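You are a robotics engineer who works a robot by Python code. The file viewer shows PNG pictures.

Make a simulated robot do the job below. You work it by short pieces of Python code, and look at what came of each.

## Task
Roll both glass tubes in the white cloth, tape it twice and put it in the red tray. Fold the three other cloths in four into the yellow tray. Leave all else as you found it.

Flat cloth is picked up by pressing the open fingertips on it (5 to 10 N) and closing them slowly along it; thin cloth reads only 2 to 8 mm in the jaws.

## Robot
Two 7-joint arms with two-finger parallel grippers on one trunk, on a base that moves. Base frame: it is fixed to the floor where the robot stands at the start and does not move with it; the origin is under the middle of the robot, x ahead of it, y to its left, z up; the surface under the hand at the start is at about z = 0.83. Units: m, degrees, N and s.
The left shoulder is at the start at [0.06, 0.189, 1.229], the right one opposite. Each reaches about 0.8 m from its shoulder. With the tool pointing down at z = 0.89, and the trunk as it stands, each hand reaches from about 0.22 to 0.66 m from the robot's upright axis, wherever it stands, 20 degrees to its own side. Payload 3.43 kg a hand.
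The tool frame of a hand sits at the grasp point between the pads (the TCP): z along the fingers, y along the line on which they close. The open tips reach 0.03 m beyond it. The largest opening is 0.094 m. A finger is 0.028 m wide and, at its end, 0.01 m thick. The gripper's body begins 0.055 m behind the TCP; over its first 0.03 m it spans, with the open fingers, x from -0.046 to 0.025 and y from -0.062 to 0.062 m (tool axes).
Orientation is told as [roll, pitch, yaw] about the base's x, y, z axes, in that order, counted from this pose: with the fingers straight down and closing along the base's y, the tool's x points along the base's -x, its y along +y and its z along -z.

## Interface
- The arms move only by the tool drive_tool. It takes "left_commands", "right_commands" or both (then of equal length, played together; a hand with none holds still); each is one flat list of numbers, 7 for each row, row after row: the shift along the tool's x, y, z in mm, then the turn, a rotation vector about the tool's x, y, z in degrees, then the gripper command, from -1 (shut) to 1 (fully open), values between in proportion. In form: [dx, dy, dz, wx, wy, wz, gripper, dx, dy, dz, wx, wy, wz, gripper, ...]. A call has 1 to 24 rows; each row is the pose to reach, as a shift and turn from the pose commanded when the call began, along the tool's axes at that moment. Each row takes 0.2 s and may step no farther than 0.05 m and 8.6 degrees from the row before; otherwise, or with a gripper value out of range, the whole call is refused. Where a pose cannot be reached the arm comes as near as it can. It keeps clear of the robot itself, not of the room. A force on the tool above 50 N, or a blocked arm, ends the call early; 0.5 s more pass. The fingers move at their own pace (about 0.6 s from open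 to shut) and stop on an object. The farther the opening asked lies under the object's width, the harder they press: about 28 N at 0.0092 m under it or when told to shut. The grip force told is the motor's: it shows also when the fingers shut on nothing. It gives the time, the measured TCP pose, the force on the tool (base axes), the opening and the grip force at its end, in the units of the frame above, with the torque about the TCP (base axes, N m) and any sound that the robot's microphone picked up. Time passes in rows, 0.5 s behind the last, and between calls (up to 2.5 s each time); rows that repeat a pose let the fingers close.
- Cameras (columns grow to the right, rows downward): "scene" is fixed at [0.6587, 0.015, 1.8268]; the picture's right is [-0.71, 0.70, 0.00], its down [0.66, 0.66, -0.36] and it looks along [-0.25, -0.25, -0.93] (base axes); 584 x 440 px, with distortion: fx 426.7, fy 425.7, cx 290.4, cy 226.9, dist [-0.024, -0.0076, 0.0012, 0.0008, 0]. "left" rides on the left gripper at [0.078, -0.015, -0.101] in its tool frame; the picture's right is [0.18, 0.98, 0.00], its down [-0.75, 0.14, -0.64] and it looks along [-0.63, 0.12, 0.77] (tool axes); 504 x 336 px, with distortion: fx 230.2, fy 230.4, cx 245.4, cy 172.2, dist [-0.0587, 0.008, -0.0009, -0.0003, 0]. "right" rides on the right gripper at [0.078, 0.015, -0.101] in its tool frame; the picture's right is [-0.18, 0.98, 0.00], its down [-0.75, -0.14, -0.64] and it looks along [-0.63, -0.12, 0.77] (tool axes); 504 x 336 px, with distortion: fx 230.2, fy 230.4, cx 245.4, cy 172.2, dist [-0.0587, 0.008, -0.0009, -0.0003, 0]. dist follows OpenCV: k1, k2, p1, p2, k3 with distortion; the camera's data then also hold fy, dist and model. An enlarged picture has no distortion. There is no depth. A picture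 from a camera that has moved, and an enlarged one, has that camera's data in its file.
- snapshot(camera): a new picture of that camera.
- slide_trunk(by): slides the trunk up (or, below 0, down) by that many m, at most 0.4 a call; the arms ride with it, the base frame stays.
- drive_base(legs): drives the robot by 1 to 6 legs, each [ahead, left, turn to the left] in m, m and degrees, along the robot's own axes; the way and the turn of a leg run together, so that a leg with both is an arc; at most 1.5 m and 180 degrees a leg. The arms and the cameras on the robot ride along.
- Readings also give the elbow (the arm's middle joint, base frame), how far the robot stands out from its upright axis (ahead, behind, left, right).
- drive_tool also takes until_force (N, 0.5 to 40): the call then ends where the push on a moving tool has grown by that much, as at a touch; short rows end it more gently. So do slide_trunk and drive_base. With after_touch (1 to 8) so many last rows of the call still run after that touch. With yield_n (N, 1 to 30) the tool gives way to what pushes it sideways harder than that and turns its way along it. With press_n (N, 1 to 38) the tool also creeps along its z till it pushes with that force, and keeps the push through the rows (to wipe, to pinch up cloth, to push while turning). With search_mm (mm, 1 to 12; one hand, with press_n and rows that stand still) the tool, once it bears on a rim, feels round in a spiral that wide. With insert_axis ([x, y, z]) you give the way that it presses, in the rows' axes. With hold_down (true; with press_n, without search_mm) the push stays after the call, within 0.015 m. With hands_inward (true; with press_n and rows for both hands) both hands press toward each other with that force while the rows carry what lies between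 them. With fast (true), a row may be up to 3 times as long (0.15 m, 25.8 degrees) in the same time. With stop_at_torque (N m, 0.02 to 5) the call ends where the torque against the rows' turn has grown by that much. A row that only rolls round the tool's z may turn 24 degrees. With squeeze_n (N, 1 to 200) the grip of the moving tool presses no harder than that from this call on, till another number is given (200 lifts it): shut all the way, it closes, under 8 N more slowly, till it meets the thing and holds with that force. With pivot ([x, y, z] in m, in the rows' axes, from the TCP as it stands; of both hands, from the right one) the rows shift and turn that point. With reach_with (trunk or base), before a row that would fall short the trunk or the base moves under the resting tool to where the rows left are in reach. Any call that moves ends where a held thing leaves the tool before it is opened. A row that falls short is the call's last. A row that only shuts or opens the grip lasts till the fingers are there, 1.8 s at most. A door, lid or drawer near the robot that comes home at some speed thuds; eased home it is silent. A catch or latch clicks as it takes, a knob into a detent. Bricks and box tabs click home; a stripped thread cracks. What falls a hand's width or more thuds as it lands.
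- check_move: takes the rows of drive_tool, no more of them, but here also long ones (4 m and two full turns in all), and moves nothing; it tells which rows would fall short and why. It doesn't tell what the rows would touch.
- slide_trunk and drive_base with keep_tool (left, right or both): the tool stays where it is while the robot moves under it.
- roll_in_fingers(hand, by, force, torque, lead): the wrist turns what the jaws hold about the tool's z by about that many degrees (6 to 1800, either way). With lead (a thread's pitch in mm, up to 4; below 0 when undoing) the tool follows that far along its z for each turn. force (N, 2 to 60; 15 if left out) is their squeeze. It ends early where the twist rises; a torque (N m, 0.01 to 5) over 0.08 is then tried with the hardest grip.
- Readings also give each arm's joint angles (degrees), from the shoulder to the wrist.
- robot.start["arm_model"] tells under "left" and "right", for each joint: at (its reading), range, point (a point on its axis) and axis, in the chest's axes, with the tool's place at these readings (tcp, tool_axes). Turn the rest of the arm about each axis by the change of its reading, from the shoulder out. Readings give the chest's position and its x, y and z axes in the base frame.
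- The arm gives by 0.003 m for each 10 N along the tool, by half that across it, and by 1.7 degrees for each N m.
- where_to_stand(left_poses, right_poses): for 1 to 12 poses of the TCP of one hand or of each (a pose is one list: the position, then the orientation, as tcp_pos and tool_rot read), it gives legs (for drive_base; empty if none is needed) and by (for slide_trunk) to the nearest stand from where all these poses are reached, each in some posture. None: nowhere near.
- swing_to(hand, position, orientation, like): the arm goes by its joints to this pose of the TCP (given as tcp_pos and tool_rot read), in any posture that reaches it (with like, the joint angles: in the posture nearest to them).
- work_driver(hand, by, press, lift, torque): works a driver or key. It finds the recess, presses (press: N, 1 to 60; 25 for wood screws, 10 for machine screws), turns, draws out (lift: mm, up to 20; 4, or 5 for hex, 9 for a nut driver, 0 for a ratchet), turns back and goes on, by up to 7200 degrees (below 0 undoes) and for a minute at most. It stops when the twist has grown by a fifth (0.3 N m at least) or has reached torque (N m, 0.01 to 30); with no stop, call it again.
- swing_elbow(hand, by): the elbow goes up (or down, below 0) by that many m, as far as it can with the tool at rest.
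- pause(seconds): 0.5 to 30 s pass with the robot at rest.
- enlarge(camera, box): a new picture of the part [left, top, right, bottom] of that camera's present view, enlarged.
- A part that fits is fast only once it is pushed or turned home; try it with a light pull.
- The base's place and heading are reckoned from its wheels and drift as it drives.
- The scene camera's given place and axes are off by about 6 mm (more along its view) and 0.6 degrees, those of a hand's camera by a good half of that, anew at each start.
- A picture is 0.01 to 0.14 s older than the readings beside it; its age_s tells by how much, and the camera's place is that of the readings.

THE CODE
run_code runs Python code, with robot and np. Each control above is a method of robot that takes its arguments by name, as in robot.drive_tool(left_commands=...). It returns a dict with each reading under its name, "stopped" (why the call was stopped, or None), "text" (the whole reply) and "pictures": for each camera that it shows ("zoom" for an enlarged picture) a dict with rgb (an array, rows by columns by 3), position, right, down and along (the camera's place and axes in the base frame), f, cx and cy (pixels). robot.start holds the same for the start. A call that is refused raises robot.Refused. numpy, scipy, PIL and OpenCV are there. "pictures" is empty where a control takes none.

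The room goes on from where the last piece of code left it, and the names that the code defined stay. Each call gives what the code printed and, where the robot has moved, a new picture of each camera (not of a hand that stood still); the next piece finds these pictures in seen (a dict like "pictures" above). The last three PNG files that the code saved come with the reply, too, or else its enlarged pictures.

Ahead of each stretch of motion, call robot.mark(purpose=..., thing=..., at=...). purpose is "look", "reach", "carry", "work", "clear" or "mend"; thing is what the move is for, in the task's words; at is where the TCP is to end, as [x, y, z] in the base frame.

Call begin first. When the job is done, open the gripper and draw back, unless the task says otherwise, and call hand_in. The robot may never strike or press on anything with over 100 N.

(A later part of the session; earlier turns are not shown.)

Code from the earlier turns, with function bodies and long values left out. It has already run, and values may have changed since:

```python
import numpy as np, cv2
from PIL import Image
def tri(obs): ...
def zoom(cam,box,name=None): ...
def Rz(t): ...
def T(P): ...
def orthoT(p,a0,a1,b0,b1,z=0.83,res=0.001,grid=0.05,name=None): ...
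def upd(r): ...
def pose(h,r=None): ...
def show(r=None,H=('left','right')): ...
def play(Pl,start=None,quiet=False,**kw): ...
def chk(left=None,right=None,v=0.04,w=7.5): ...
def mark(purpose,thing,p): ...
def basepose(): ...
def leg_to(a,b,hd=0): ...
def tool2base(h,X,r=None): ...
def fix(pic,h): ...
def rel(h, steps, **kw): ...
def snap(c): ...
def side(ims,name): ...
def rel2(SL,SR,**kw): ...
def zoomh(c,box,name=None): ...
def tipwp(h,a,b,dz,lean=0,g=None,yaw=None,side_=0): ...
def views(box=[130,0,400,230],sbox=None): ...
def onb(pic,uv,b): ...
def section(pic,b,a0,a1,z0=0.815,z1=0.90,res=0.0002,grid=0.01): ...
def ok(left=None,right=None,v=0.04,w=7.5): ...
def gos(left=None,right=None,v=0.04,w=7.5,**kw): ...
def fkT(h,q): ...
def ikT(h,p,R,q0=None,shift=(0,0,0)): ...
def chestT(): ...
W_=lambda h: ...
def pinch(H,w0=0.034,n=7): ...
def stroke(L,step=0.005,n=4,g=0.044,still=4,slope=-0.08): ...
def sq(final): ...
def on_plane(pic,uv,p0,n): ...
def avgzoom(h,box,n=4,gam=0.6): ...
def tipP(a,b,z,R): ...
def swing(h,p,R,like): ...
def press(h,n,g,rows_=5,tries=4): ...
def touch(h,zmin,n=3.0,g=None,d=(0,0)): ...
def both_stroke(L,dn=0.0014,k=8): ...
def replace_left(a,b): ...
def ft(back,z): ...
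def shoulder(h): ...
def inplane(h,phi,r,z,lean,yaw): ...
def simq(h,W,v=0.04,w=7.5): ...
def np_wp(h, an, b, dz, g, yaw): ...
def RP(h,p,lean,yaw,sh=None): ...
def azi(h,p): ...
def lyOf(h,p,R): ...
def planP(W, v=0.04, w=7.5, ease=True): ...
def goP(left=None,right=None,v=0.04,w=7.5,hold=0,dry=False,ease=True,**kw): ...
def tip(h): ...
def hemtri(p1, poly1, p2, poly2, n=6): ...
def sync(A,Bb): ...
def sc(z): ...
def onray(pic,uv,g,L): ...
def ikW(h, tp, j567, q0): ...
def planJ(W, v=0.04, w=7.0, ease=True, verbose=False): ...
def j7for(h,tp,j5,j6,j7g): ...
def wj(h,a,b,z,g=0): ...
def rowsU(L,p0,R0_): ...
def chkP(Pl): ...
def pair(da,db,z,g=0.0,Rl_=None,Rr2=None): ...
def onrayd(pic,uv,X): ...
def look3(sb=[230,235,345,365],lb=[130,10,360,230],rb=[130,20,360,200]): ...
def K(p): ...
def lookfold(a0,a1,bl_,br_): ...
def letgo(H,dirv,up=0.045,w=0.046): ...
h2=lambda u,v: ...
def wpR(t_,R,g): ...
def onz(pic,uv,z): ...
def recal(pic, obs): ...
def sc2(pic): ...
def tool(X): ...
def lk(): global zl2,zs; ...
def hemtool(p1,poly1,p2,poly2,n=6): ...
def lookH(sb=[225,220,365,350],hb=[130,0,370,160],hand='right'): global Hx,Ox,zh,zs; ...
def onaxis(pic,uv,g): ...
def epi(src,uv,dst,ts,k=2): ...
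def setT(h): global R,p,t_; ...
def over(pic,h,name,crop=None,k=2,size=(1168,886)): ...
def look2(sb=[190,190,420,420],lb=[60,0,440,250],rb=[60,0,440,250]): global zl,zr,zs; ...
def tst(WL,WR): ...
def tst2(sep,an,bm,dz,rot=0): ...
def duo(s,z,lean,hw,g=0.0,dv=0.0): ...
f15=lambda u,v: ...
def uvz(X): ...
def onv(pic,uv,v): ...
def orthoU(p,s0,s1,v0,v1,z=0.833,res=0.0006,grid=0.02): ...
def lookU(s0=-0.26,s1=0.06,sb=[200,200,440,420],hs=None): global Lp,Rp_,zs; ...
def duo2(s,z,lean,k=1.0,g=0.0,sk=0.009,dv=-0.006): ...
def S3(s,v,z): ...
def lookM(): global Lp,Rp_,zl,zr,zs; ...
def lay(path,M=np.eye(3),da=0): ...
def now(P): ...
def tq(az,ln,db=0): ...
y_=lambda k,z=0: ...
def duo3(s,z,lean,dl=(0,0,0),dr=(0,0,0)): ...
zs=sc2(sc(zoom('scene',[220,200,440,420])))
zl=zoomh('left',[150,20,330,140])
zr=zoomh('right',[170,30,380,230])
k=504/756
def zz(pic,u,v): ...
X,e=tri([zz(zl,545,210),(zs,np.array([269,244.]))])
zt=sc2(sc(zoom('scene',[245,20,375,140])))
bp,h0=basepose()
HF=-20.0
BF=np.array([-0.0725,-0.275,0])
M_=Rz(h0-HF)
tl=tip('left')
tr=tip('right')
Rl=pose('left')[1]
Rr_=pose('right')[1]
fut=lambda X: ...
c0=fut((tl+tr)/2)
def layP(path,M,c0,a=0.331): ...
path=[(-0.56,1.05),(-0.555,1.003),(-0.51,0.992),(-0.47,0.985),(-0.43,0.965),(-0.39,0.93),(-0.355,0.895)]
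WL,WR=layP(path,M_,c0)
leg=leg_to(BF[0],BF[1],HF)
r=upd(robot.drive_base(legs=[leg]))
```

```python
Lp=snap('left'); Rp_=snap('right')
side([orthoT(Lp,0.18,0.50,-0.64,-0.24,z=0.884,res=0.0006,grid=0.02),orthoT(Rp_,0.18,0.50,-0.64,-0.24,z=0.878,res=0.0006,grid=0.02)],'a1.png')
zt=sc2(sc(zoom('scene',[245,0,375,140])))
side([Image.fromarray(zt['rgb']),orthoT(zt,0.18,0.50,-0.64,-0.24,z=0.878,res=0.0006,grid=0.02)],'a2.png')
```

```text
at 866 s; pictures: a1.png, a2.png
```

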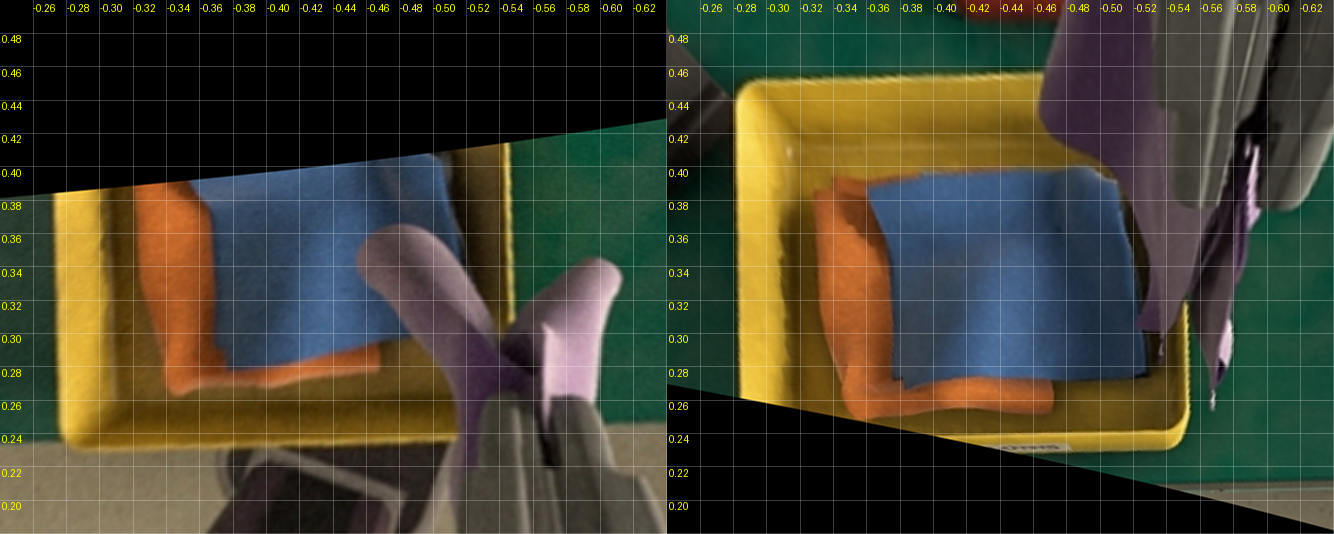

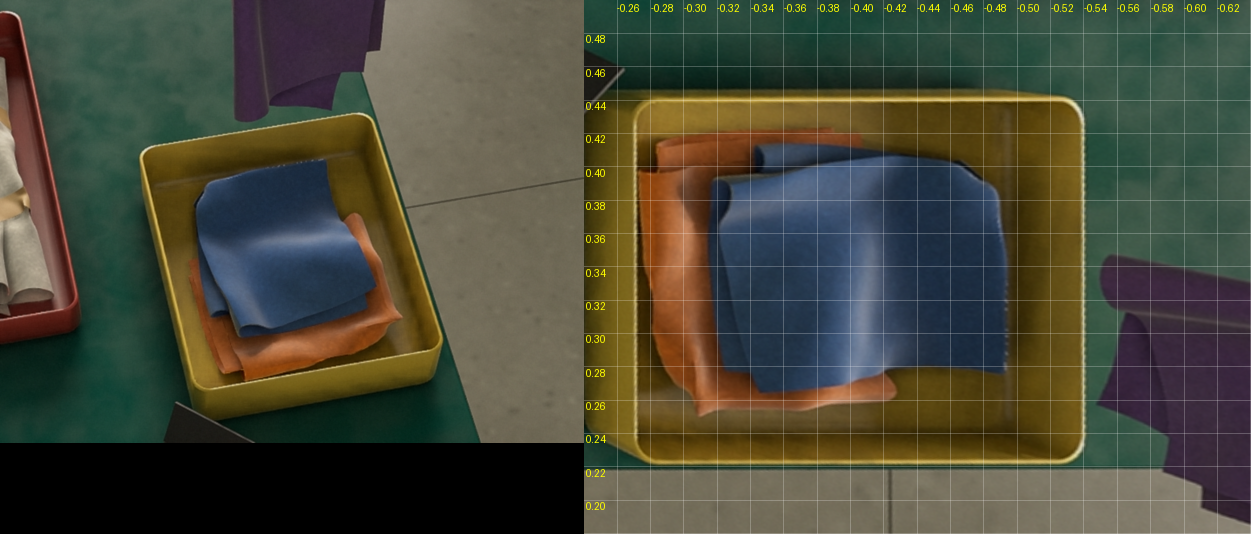

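```python
tl=tip('left'); tr=tip('right'); c0=(tl+tr)/2
def layQ(path,a=0.341):
    WL=[];WR=[]
    for b,z in path:
        d=np.array([a-c0[0],b-c0[1],0])
        WL.append((np.r_[(tl+d)[:2],z],None,None,0.0)); WR.append((np.r_[(tr+d)[:2],z-0.019],None,None,0.0))
    return WL,WR
WL,WR=layQ([(-0.562,1.045),(-0.556,1.004),(-0.52,0.993),(-0.48,0.987)])
mark('carry','purple cloth into the yellow tray',[0.341,-0.48,1.01])
r=goP(left=WL,right=WR,v=[0.03,0.02,0.015,0.015])
def lookY():
    global zt,Lp,Rp_
    zt=sc2(sc(zoom('scene',[245,0,375,140]))); Lp=snap('left'); Rp_=snap('right')
    side([Image.fromarray(zt['rgb']).resize((876,664))],'a1.png')
lookY()
```

```text
11 rows: every row is in reach
left p [ 0.3879 -0.4799  1.0167] z [-0.01  0.   -1.  ] y [-0.05 -1.   -0.  ] F [-0.3  0.6  0.3] open 0.0022 grip 27.8 q [-26.0, 59.9, 6.1, 79.0, 0.1, 35.2, -136.6]
right p [ 0.2921 -0.4792  0.9976] z [ 0.1  0.  -1. ] y [0.05 1.   0.01] F [-0.8  0.1  0.1] open 0.0066 grip 3.8 q [-21.8, 57.3, -4.9, 121.1, -3.2, 0.8, 7.8]
at 869 s; pictures: scene, right, left, a1.png
```

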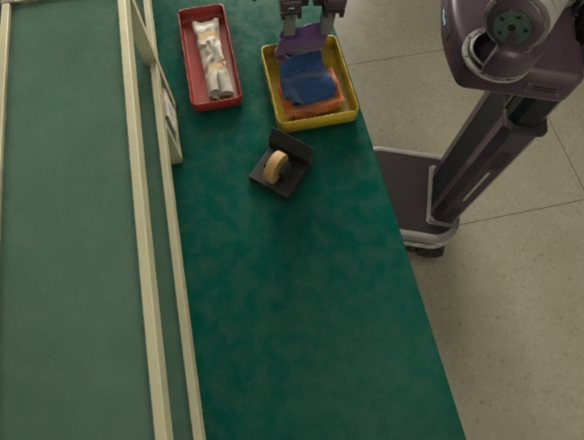

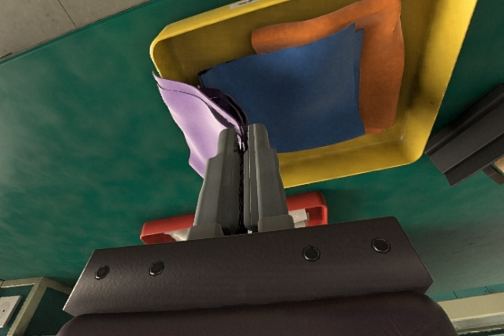

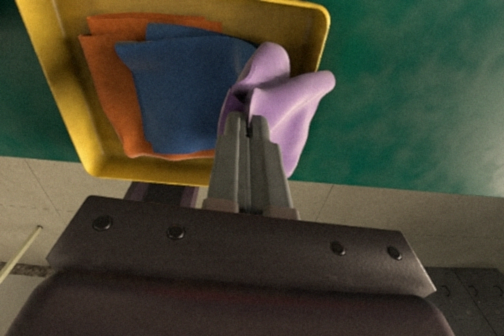

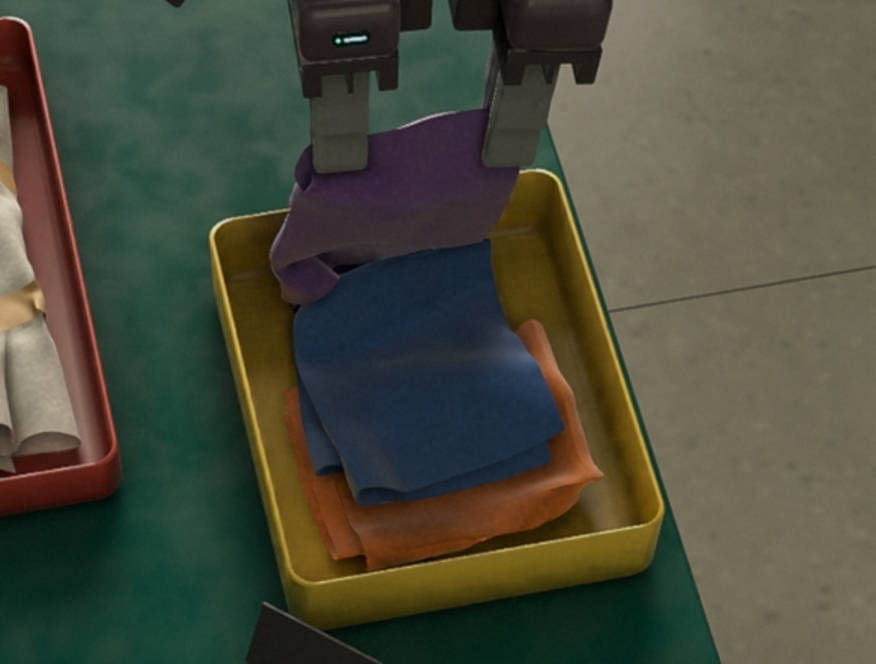

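```python
WL,WR=layQ([(-0.44,0.986),(-0.415,0.976)])
mark('carry','purple cloth into the yellow tray',[0.341,-0.415,1.0])
r=goP(left=WL,right=WR,v=0.015)
lookY()
```

```text
6 rows: every row is in reach
left p [ 0.3879 -0.4167  1.0062] z [-0.01  0.01 -1.  ] y [-0.04 -1.   -0.01] F [-0.3  0.4  0.2] open 0.0022 grip 27.7 q [-20.3, 54.1, 11.1, 88.8, -0.1, 26.3, -142.0]
right p [ 0.2913 -0.4139  0.9868] z [ 0.09  0.02 -1.  ] y [0.05 1.   0.02] F [-0.6  0.1  0.2] open 0.0066 grip 4.5 q [-31.8, 58.3, -2.4, 117.2, -8.0, 1.2, 22.5]
at 872 s; pictures: scene, right, left, a1.png
```

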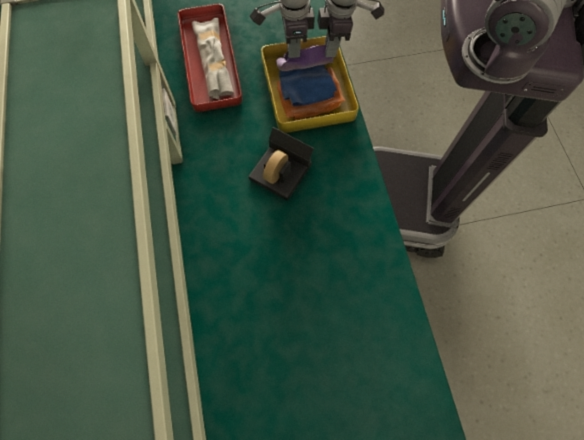

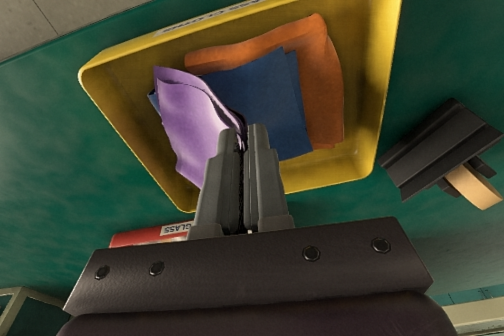

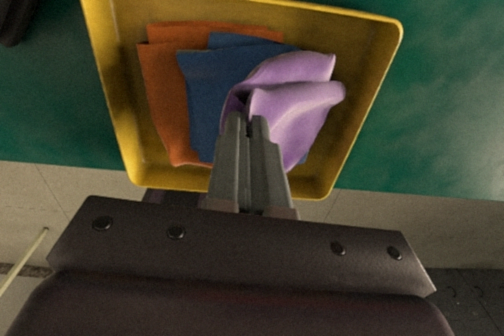

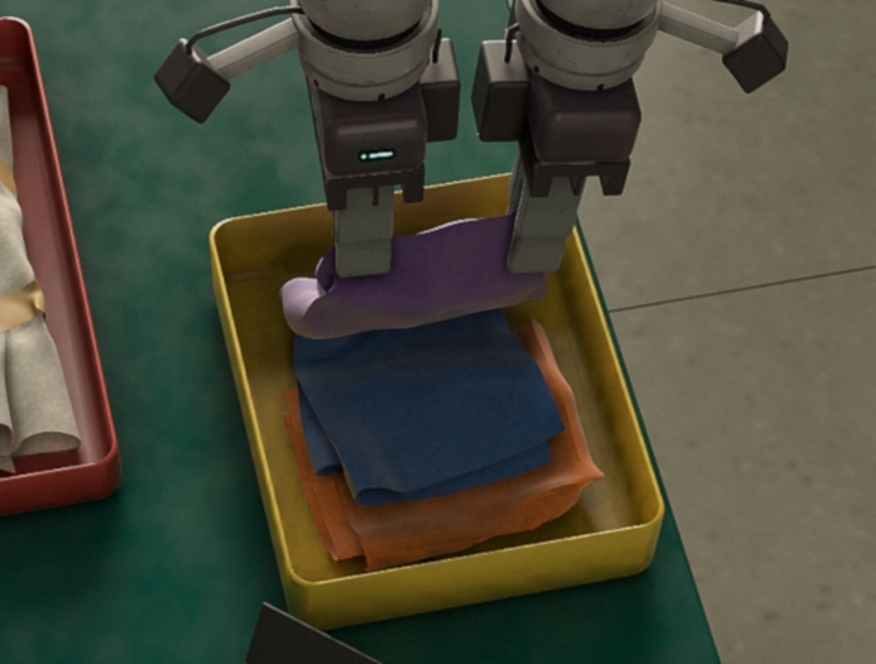

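```python
side([orthoT(Lp,0.22,0.47,-0.58,-0.26,z=0.856,res=0.0005,grid=0.02),orthoT(Rp_,0.22,0.47,-0.58,-0.26,z=0.85,res=0.0005,grid=0.02)],'a1.png')
zl=zoomh('left',[190,20,380,190]); zr=zoomh('right',[120,40,300,200])
side([Image.fromarray(zl['rgb']).resize((756,504)),Image.fromarray(zr['rgb']).resize((756,504))],'a2.png')
```

```text
at 872 s; pictures: a1.png, a2.png
```

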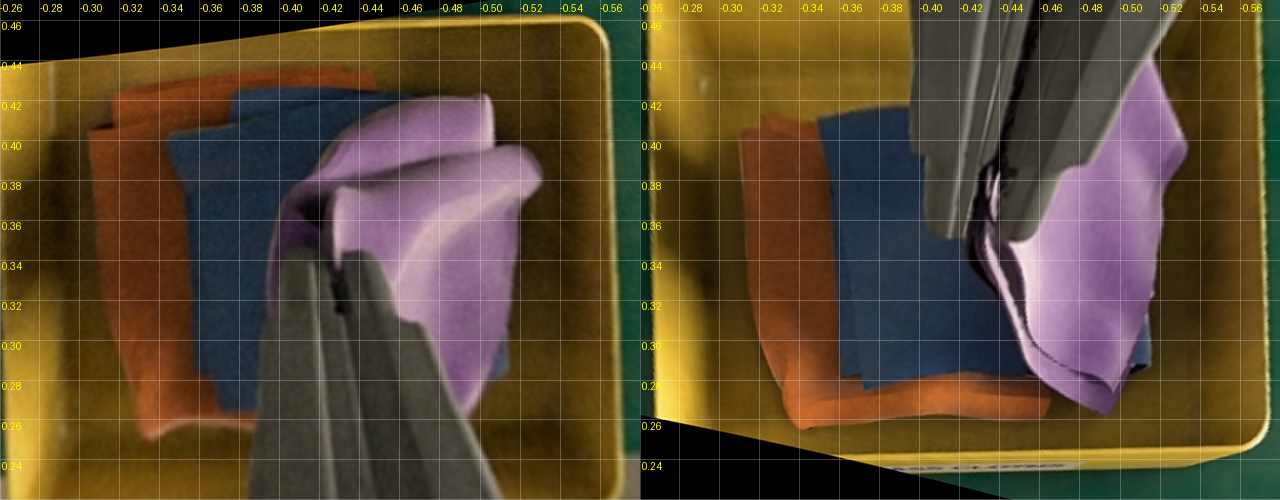

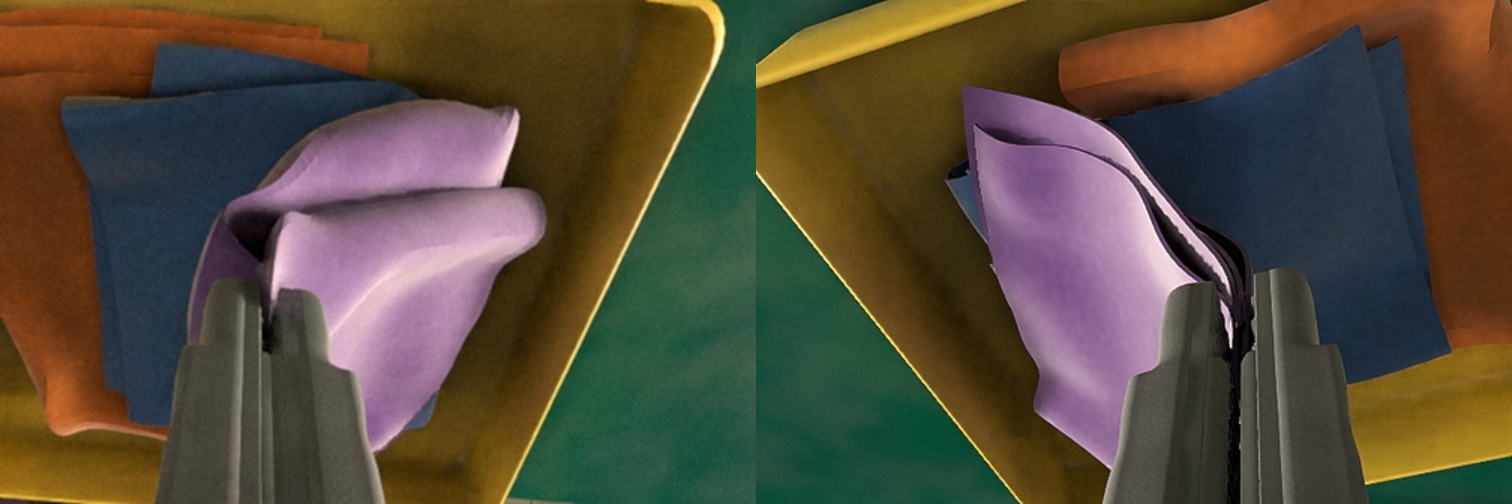

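```python
WL,WR=layQ([(-0.39,0.948),(-0.37,0.918),(-0.359,0.892)],a=0.342)
mark('carry','purple cloth into the yellow tray',[0.342,-0.359,0.915])
r=goP(left=WL,right=WR,v=0.018)
lookY()
zl=zoomh('left',[150,20,440,210]); zr=zoomh('right',[70,30,340,210])
side([Image.fromarray(zl['rgb']).resize((756,504)),Image.fromarray(zr['rgb']).resize((756,504))],'a2.png')
```

```text
7 rows: every row is in reach
left p [ 0.3887 -0.3601  0.9217] z [-0.    0.01 -1.  ] y [-0.04 -1.   -0.01] F [-0.2  0.5  0.3] open 0.0022 grip 28.0 q [-14.1, 62.7, 16.4, 86.8, -0.6, 14.4, -147.7]
right p [ 0.294  -0.3601  0.9026] z [ 0.09  0.03 -1.  ] y [0.05 1.   0.04] F [-0.7 -0.1  0.1] open 0.0066 grip 4.2 q [-39.4, 69.5, 6.2, 99.3, -4.5, -0.6, 26.6]
at 874 s; pictures: scene, right, left, a1.png, a2.png
```

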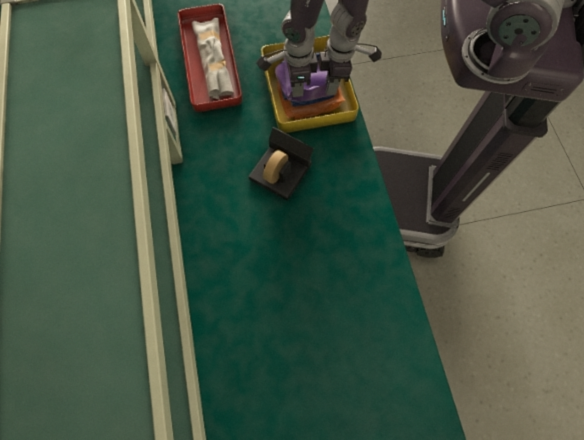

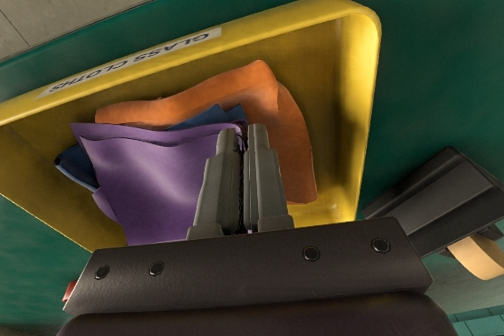

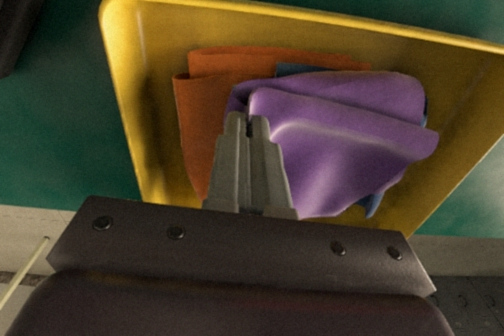

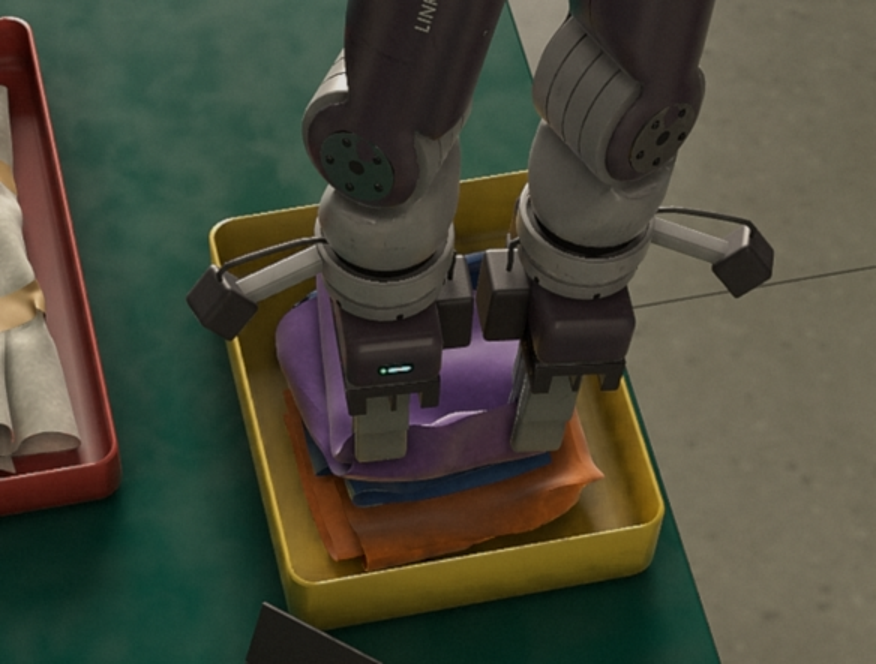

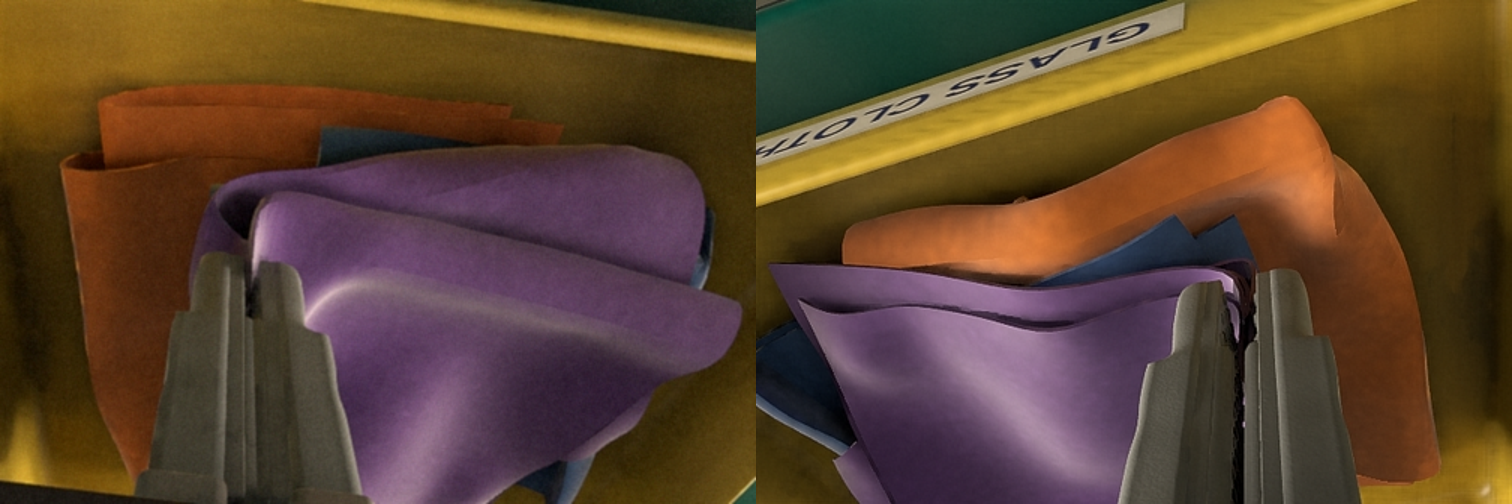

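```python
mark('clear','purple cloth',[0.342,-0.32,0.99])
st=[([0,0.008,0],0.02),([0,0.017,0],0.036),([0,0.021,0.002],0.044),([0,0.032,0.012],0.044),([0,0.040,0.03],0.044),([0,0.040,0.055],0.044),([0,0.036,0.08],0.044)]
r=rel2(st,st)
lookY()
zl=zoomh('left',[150,20,440,210]); zr=zoomh('right',[70,30,340,210])
side([Image.fromarray(zl['rgb']).resize((756,504)),Image.fromarray(zr['rgb']).resize((756,504))],'a2.png')
```

```text
left p [ 0.3896 -0.3234  1.002 ] z [-0.01  0.   -1.  ] y [-0.05 -1.   -0.  ] F [-0.5  0.5  0.2] open 0.0438 grip 0.0 q [-9.6, 47.2, 17.3, 99.2, 0.1, 16.6, -153.2]
right p [ 0.2931 -0.3234  0.9821] z [ 0.09  0.03 -1.  ] y [0.05 1.   0.03] F [-0.6  0.4  0.2] open 0.0444 grip 0.1 q [-44.7, 55.1, 8.5, 103.4, -6.0, 7.5, 33.3]
at 876 s; pictures: scene, right, left, a1.png, a2.png
```

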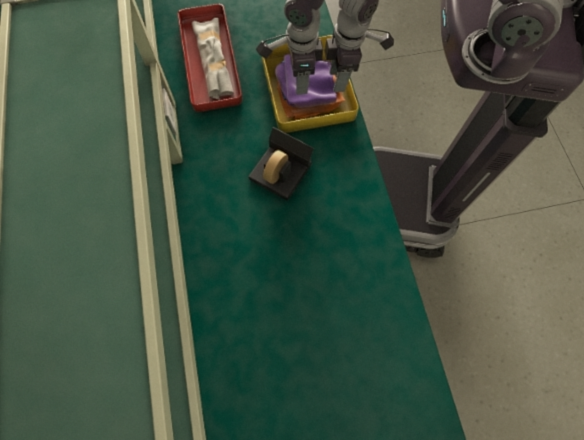

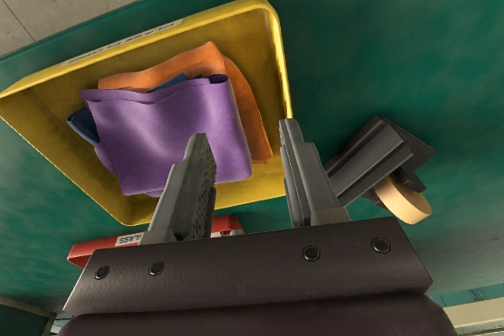

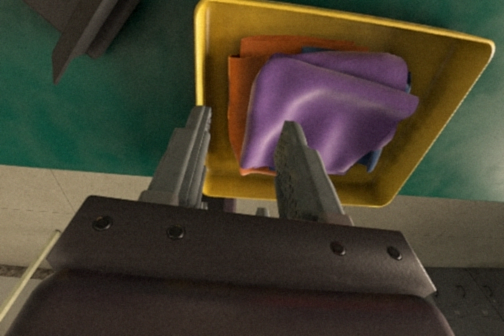

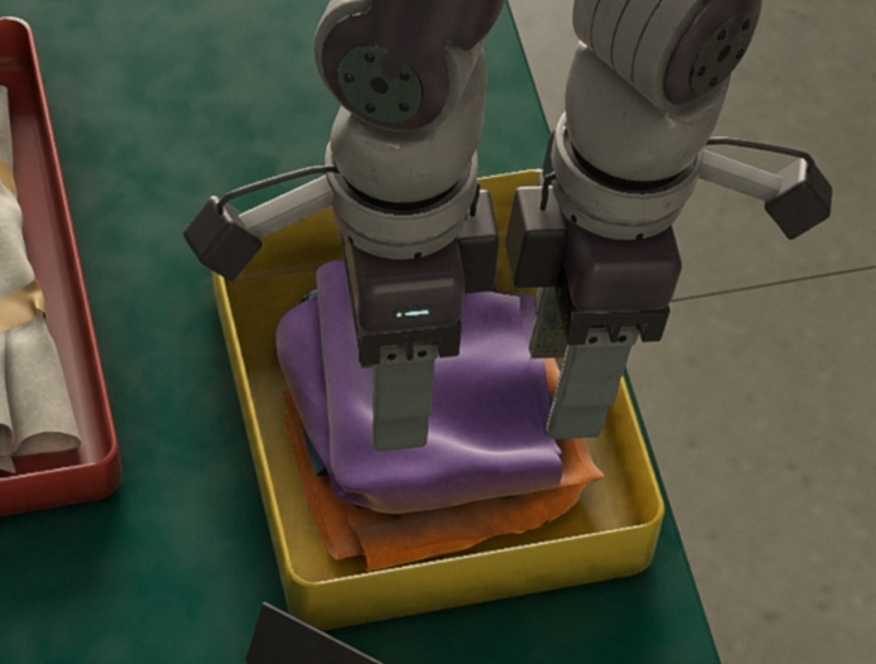

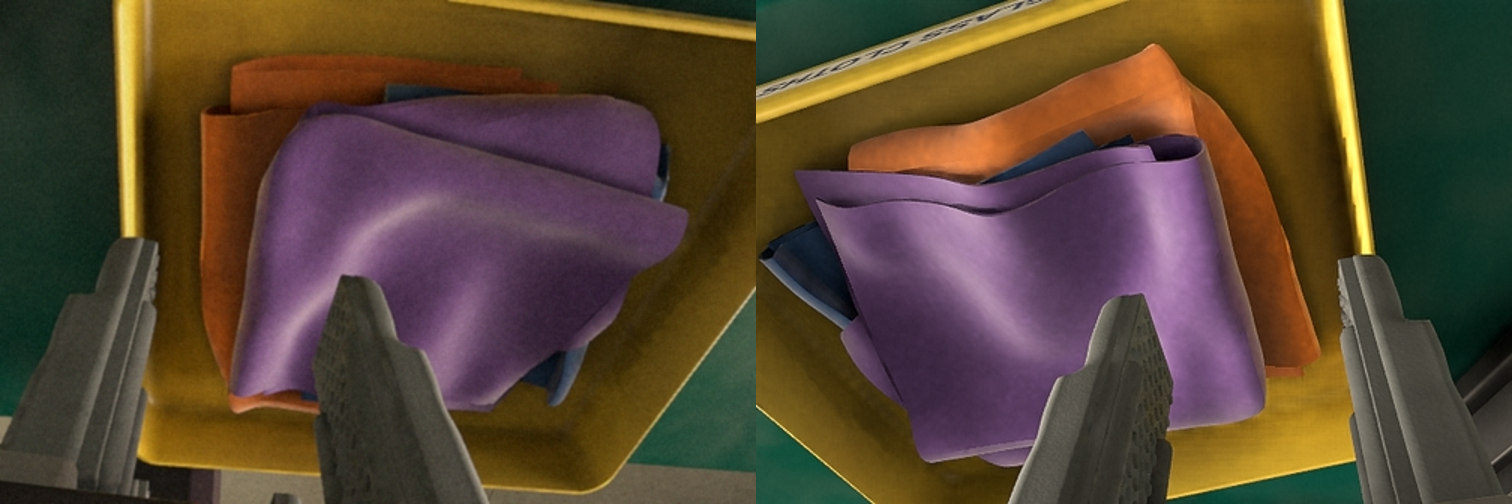

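```python
side([orthoT(Lp,0.22,0.47,-0.58,-0.26,z=0.872,res=0.0005,grid=0.02),orthoT(Rp_,0.22,0.47,-0.58,-0.26,z=0.864,res=0.0005,grid=0.02)],'a1.png')
k=504/756
def zz(pic,u,v): return (pic,np.array([u*k,v*332/504]))
for nm,l,r_ in (('top half far free corner',(686,225),(930-756,460)),('near free corner',(490,410),(797-756,172)),('near crease',(235,392),(1198-756,140)),('far crease',(285,135),(1262-756,412))):
    X,e=tri([zz(zl,*l),zz(zr,*r_)]); print(nm,T(X).round(3),e)
```

```text
top half far free corner [ 0.397 -0.508  0.874] [array([-2.3, -0.9]), array([-1.6,  1.1])]
near free corner [ 0.266 -0.49   0.843] [array([-1.8, -1. ]), array([-3.1,  1.1])]
near crease [ 0.281 -0.334  0.872] [array([-0.4, -0.1]), array([-0.5,  0.1])]
far crease [ 0.409 -0.339  0.875] [array([2.7, 0.6]), array([ 2.2, -0.6])]
at 876 s; pictures: a1.png
```

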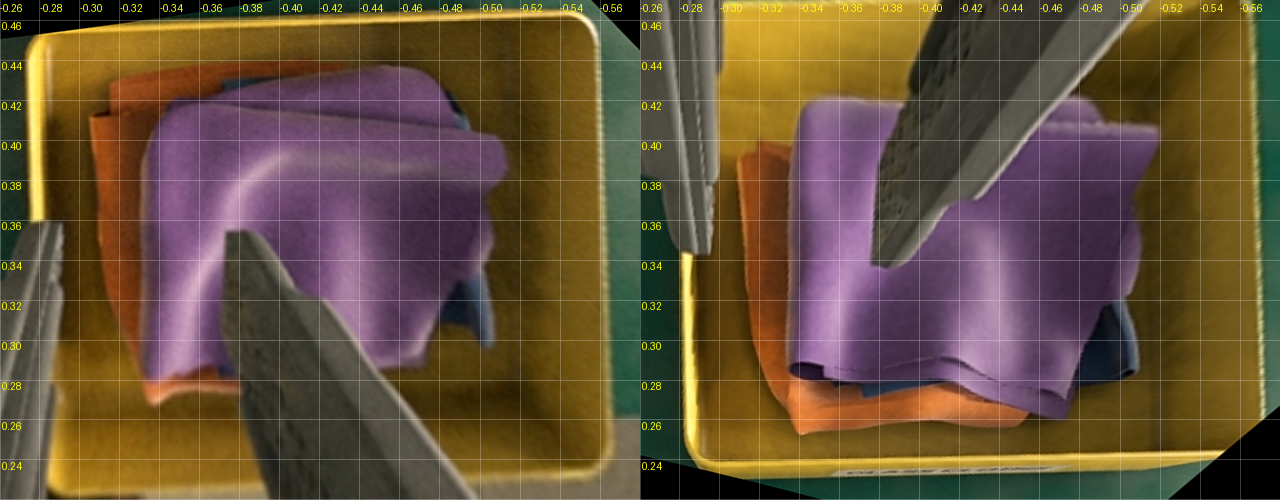

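```python
for h in ('left','right'):
    p,R=pose(h); print(h,tip(h).round(3),lyOf(h,tip(h),R))
yl=lyOf('left',tip('left'),pose('left')[1])[1]
yl_t=-110 if yl<0 else 250
WL=[((0.385,-0.25,1.0),0,(yl+yl_t)/2,0.07),((0.35,-0.19,1.03),0,yl_t,0.094)]
WR=[((0.315,-0.43,0.955),3,40,0.044),((0.384,-0.508,0.922),0,83,0.04)]
Pl=goP(left=WL,right=WR,dry=True)
zl=zoomh('left',[370,70,440,130]); zr=zoomh('right',[80,130,170,210])
side([Image.fromarray(zl['rgb']).resize((756,504)),Image.fromarray(zr['rgb']).resize((756,504))],'a2.png')
```

```text
left [ 0.389 -0.323  0.972] (np.float64(-0.3127334601198567), np.float64(-182.8381336715815))
right [ 0.296 -0.323  0.952] (np.float64(5.451471920946413), np.float64(-2.8186020969416283))
13 rows: every row is in reach
at 876 s; pictures: scene, a2.png
```

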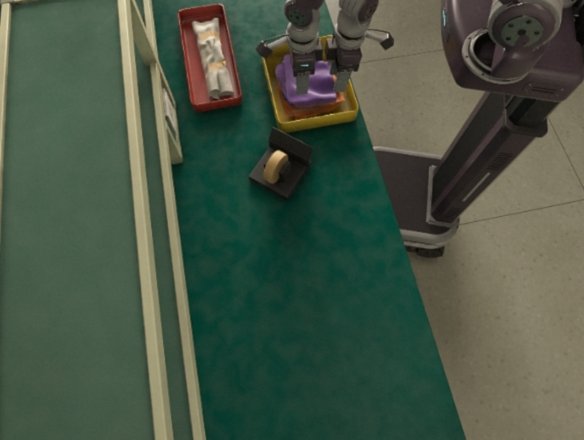

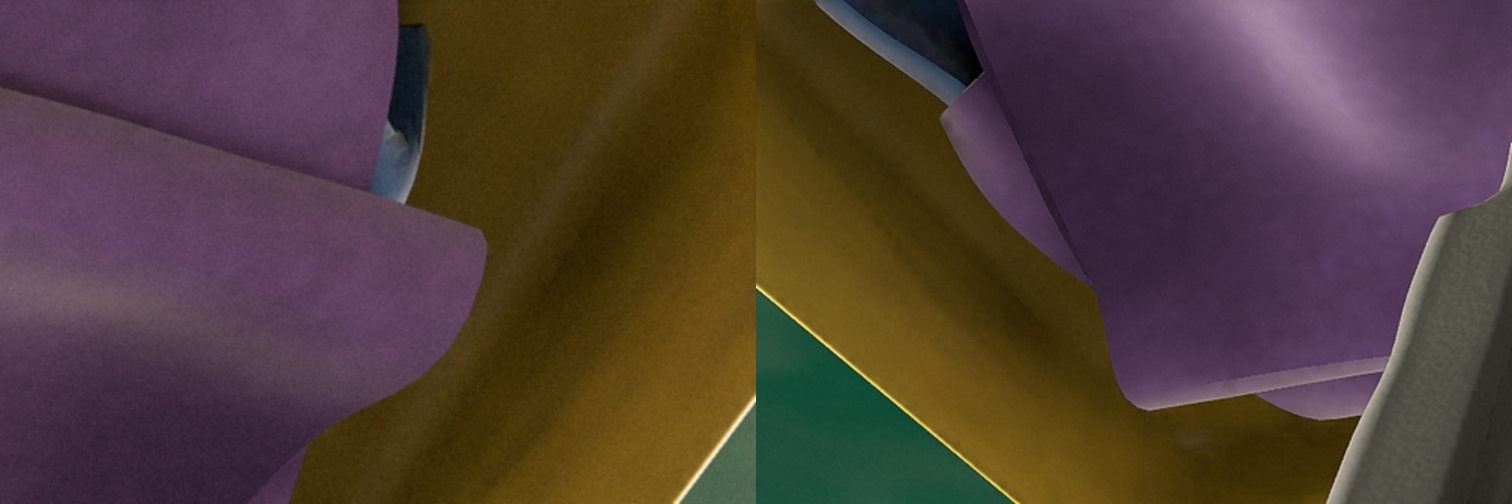

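```python
mark('mend','purple cloth (square up the upper half)',[0.384,-0.508,0.952])
r=play(Pl)
Lp=snap('left'); Rp_=snap('right')
zr=zoomh('right',[130,60,370,220]); zl=zoomh('left',[120,80,380,250])
side([Image.fromarray(zl['rgb']).resize((756,504)),Image.fromarray(zr['rgb']).resize((756,504))],'a2.png')
side([orthoT(Lp,0.22,0.47,-0.58,-0.26,z=0.872,res=0.0005,grid=0.02),orthoT(Rp_,0.22,0.47,-0.58,-0.26,z=0.864,res=0.0005,grid=0.02)],'a1.png')
```

```text
left p [ 0.3493 -0.1903  1.0597] z [ 0. -0. -1.] y [ 0.94 -0.34  0.01] F [-0.2  0.3 -0.2] open 0.0926 grip 0.0 q [9.3, 27.7, 23.0, 120.0, 0.5, 8.9, -99.7]
right p [ 0.3841 -0.508   0.9516] z [-0.    0.01 -1.  ] y [-0.99  0.12  0.  ] F [-0.5  0.3  0.3] open 0.0416 grip 0.1 q [-17.5, 68.8, 3.0, 82.4, 0.9, 25.8, -86.4]
at 879 s; pictures: scene, right, left, a2.png, a1.png
```

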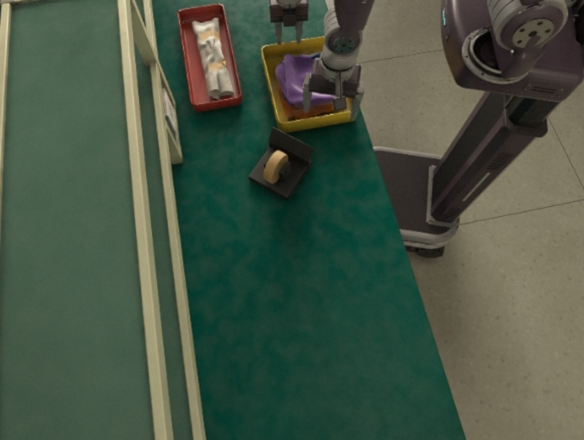

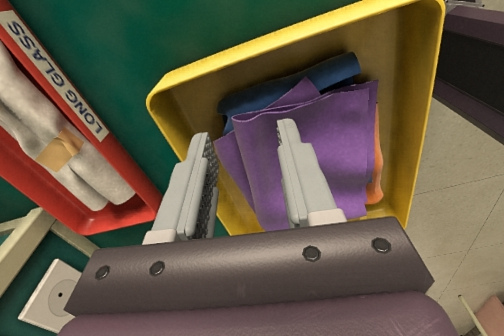

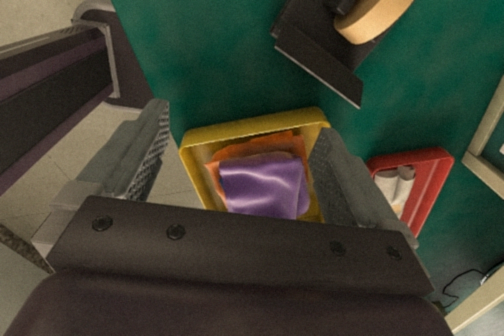

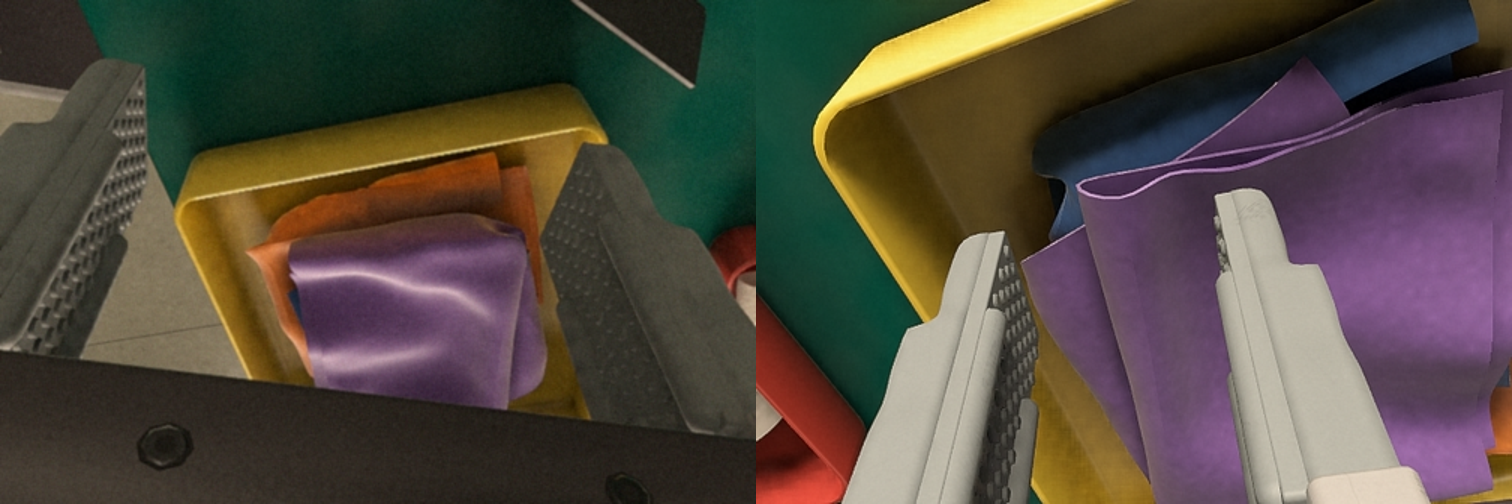

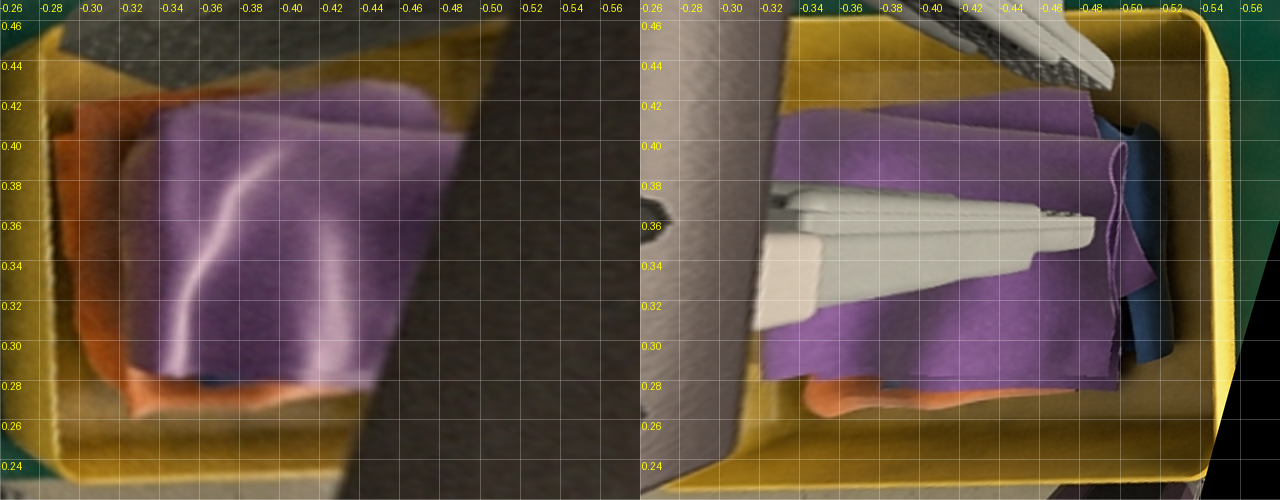

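```python
zr_old=zr
z2=zoomh('right',[260,55,390,140]); z3=zoomh('right',[195,85,285,175])
side([Image.fromarray(z2['rgb']).resize((756,498)),Image.fromarray(z3['rgb']).resize((756,498))],'a2.png')
zt=sc2(sc(zoom('scene',[262,30,342,110])))
Image.fromarray(zt['rgb']).resize((876,664)).save('a1.png')
```

```text
at 879 s; pictures: a2.png, a1.png
```

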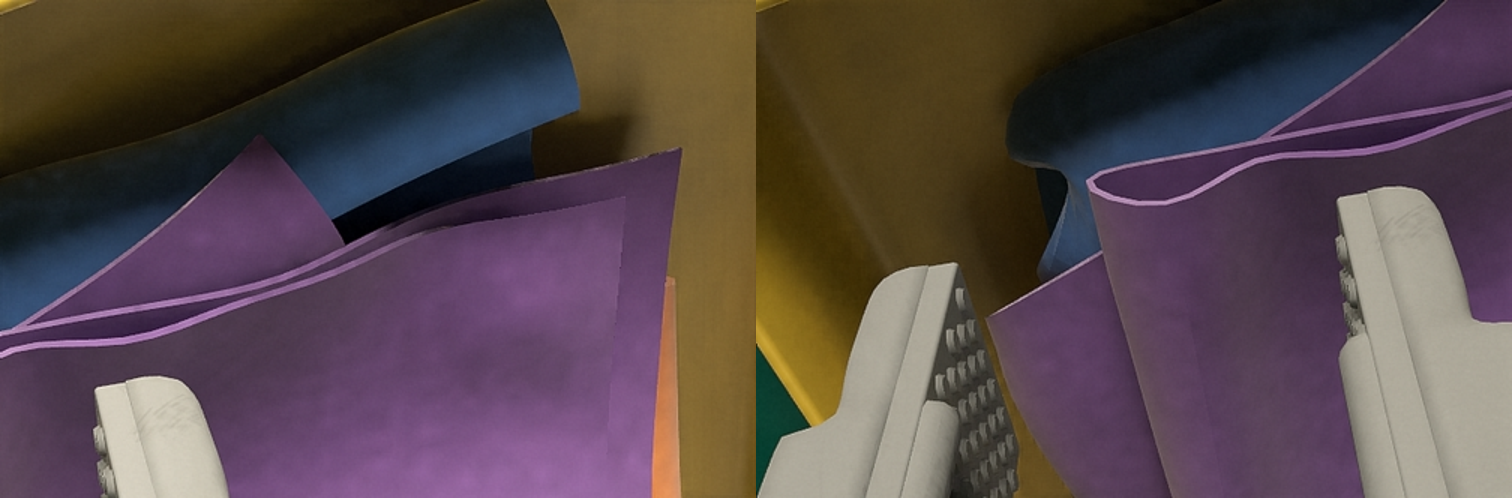

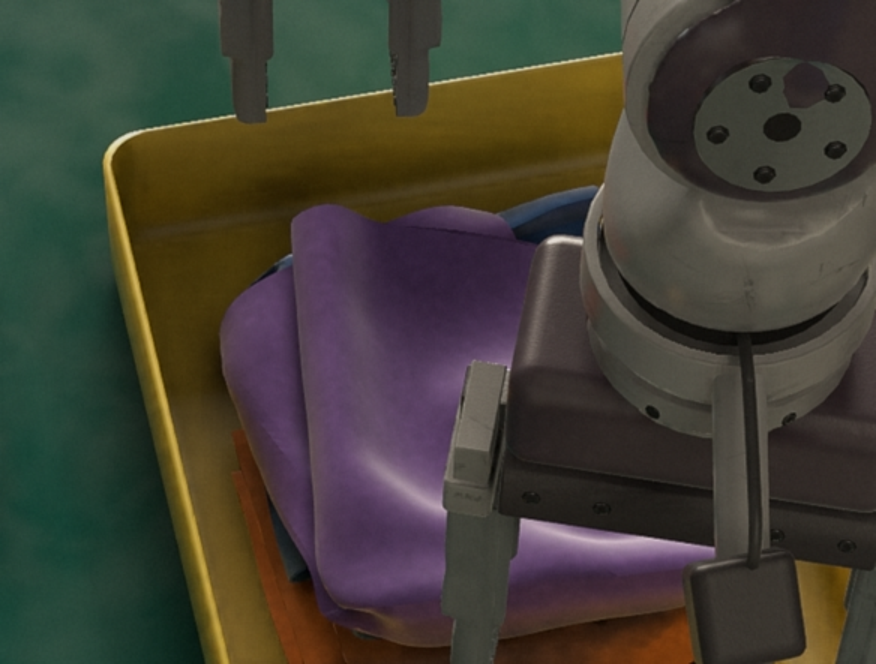

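```python
def zz2(pic,u,v): return (pic,np.array([u*504/756,v*332/498]))
sz=lambda u,v:(zt,np.array([u*zt['rgb'].shape[1]/876,v*zt['rgb'].shape[0]/664]))
for nm,s_,r_ in (('loop top',(325,205),(z3,1140-756,205)),('loop far',(293,220),(z3,1088-756,180)),('neck',(385,222),(z3,1265-756,155)),('l3 corner',(510,228),(z2,260,135))):
    X,e=tri([sz(*s_),zz2(*r_)]); print(nm,T(X).round(3),e)
for nm,r_ in (('loop top',(z3,1140-756,205)),('loop far',(z3,1088-756,180)),('loop bottom',(z3,1150-756,163)),('neck',(z3,1265-756,155))):
    print(nm,[onz(r_[0],zz2(*r_)[1],z).round(3) for z in (0.86,0.87,0.88)])
print(tip('right'))
```

```text
loop top [ 0.38  -0.499  0.876] [array([-20.4,  -1.7]), array([46. , -3.7])]
loop far [ 0.389 -0.502  0.868] [array([-17.3,  -2.2]), array([38.3, -2.8])]
neck [ 0.36  -0.496  0.865] [array([-21.2,   0.5]), array([46.9, -4.7])]
l3 corner [ 0.313 -0.506  0.837] [array([-24.2,   5.5]), array([ 57.2, -10.1])]
loop top [array([ 0.393, -0.493,  0.86 ]), array([ 0.391, -0.498,  0.87 ]), array([ 0.389, -0.503,  0.88 ])]
loop far [array([ 0.399, -0.5  ,  0.86 ]), array([ 0.397, -0.505,  0.87 ]), array([ 0.395, -0.51 ,  0.88 ])]
loop bottom [array([ 0.389, -0.5  ,  0.86 ]), array([ 0.387, -0.505,  0.87 ]), array([ 0.386, -0.509,  0.88 ])]
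neck [array([ 0.371, -0.496,  0.86 ]), array([ 0.37 , -0.501,  0.87 ]), array([ 0.37 , -0.505,  0.88 ])]
[ 0.384  -0.5078  0.9216]
at 879 s; pictures: none, as the robot has not moved
```

```python
mark('mend','purple cloth (square up the upper half)',[0.385,-0.499,0.892])
r=goP(right=[((0.385,-0.501,0.89),0,84,0.036),((0.385,-0.499,0.861),0,85,0.036)],v=0.018)
z3=zoomh('right',[170,70,330,180]); zt=sc2(sc(zoom('scene',[262,30,342,110])))
side([Image.fromarray(zt['rgb']).resize((657,498)),Image.fromarray(z3['rgb']).resize((756,498))],'a1.png')
```

```text
5 rows: every row is in reach
right p [ 0.3858 -0.4989  0.8912] z [ 0.   -0.01 -1.  ] y [-1.    0.09 -0.  ] F [-0.8  0.1  0.2] open 0.0365 grip 0.1 q [-19.0, 78.7, 3.6, 73.9, -0.9, 23.6, -85.4]
at 880 s; pictures: scene, right, a1.png
```

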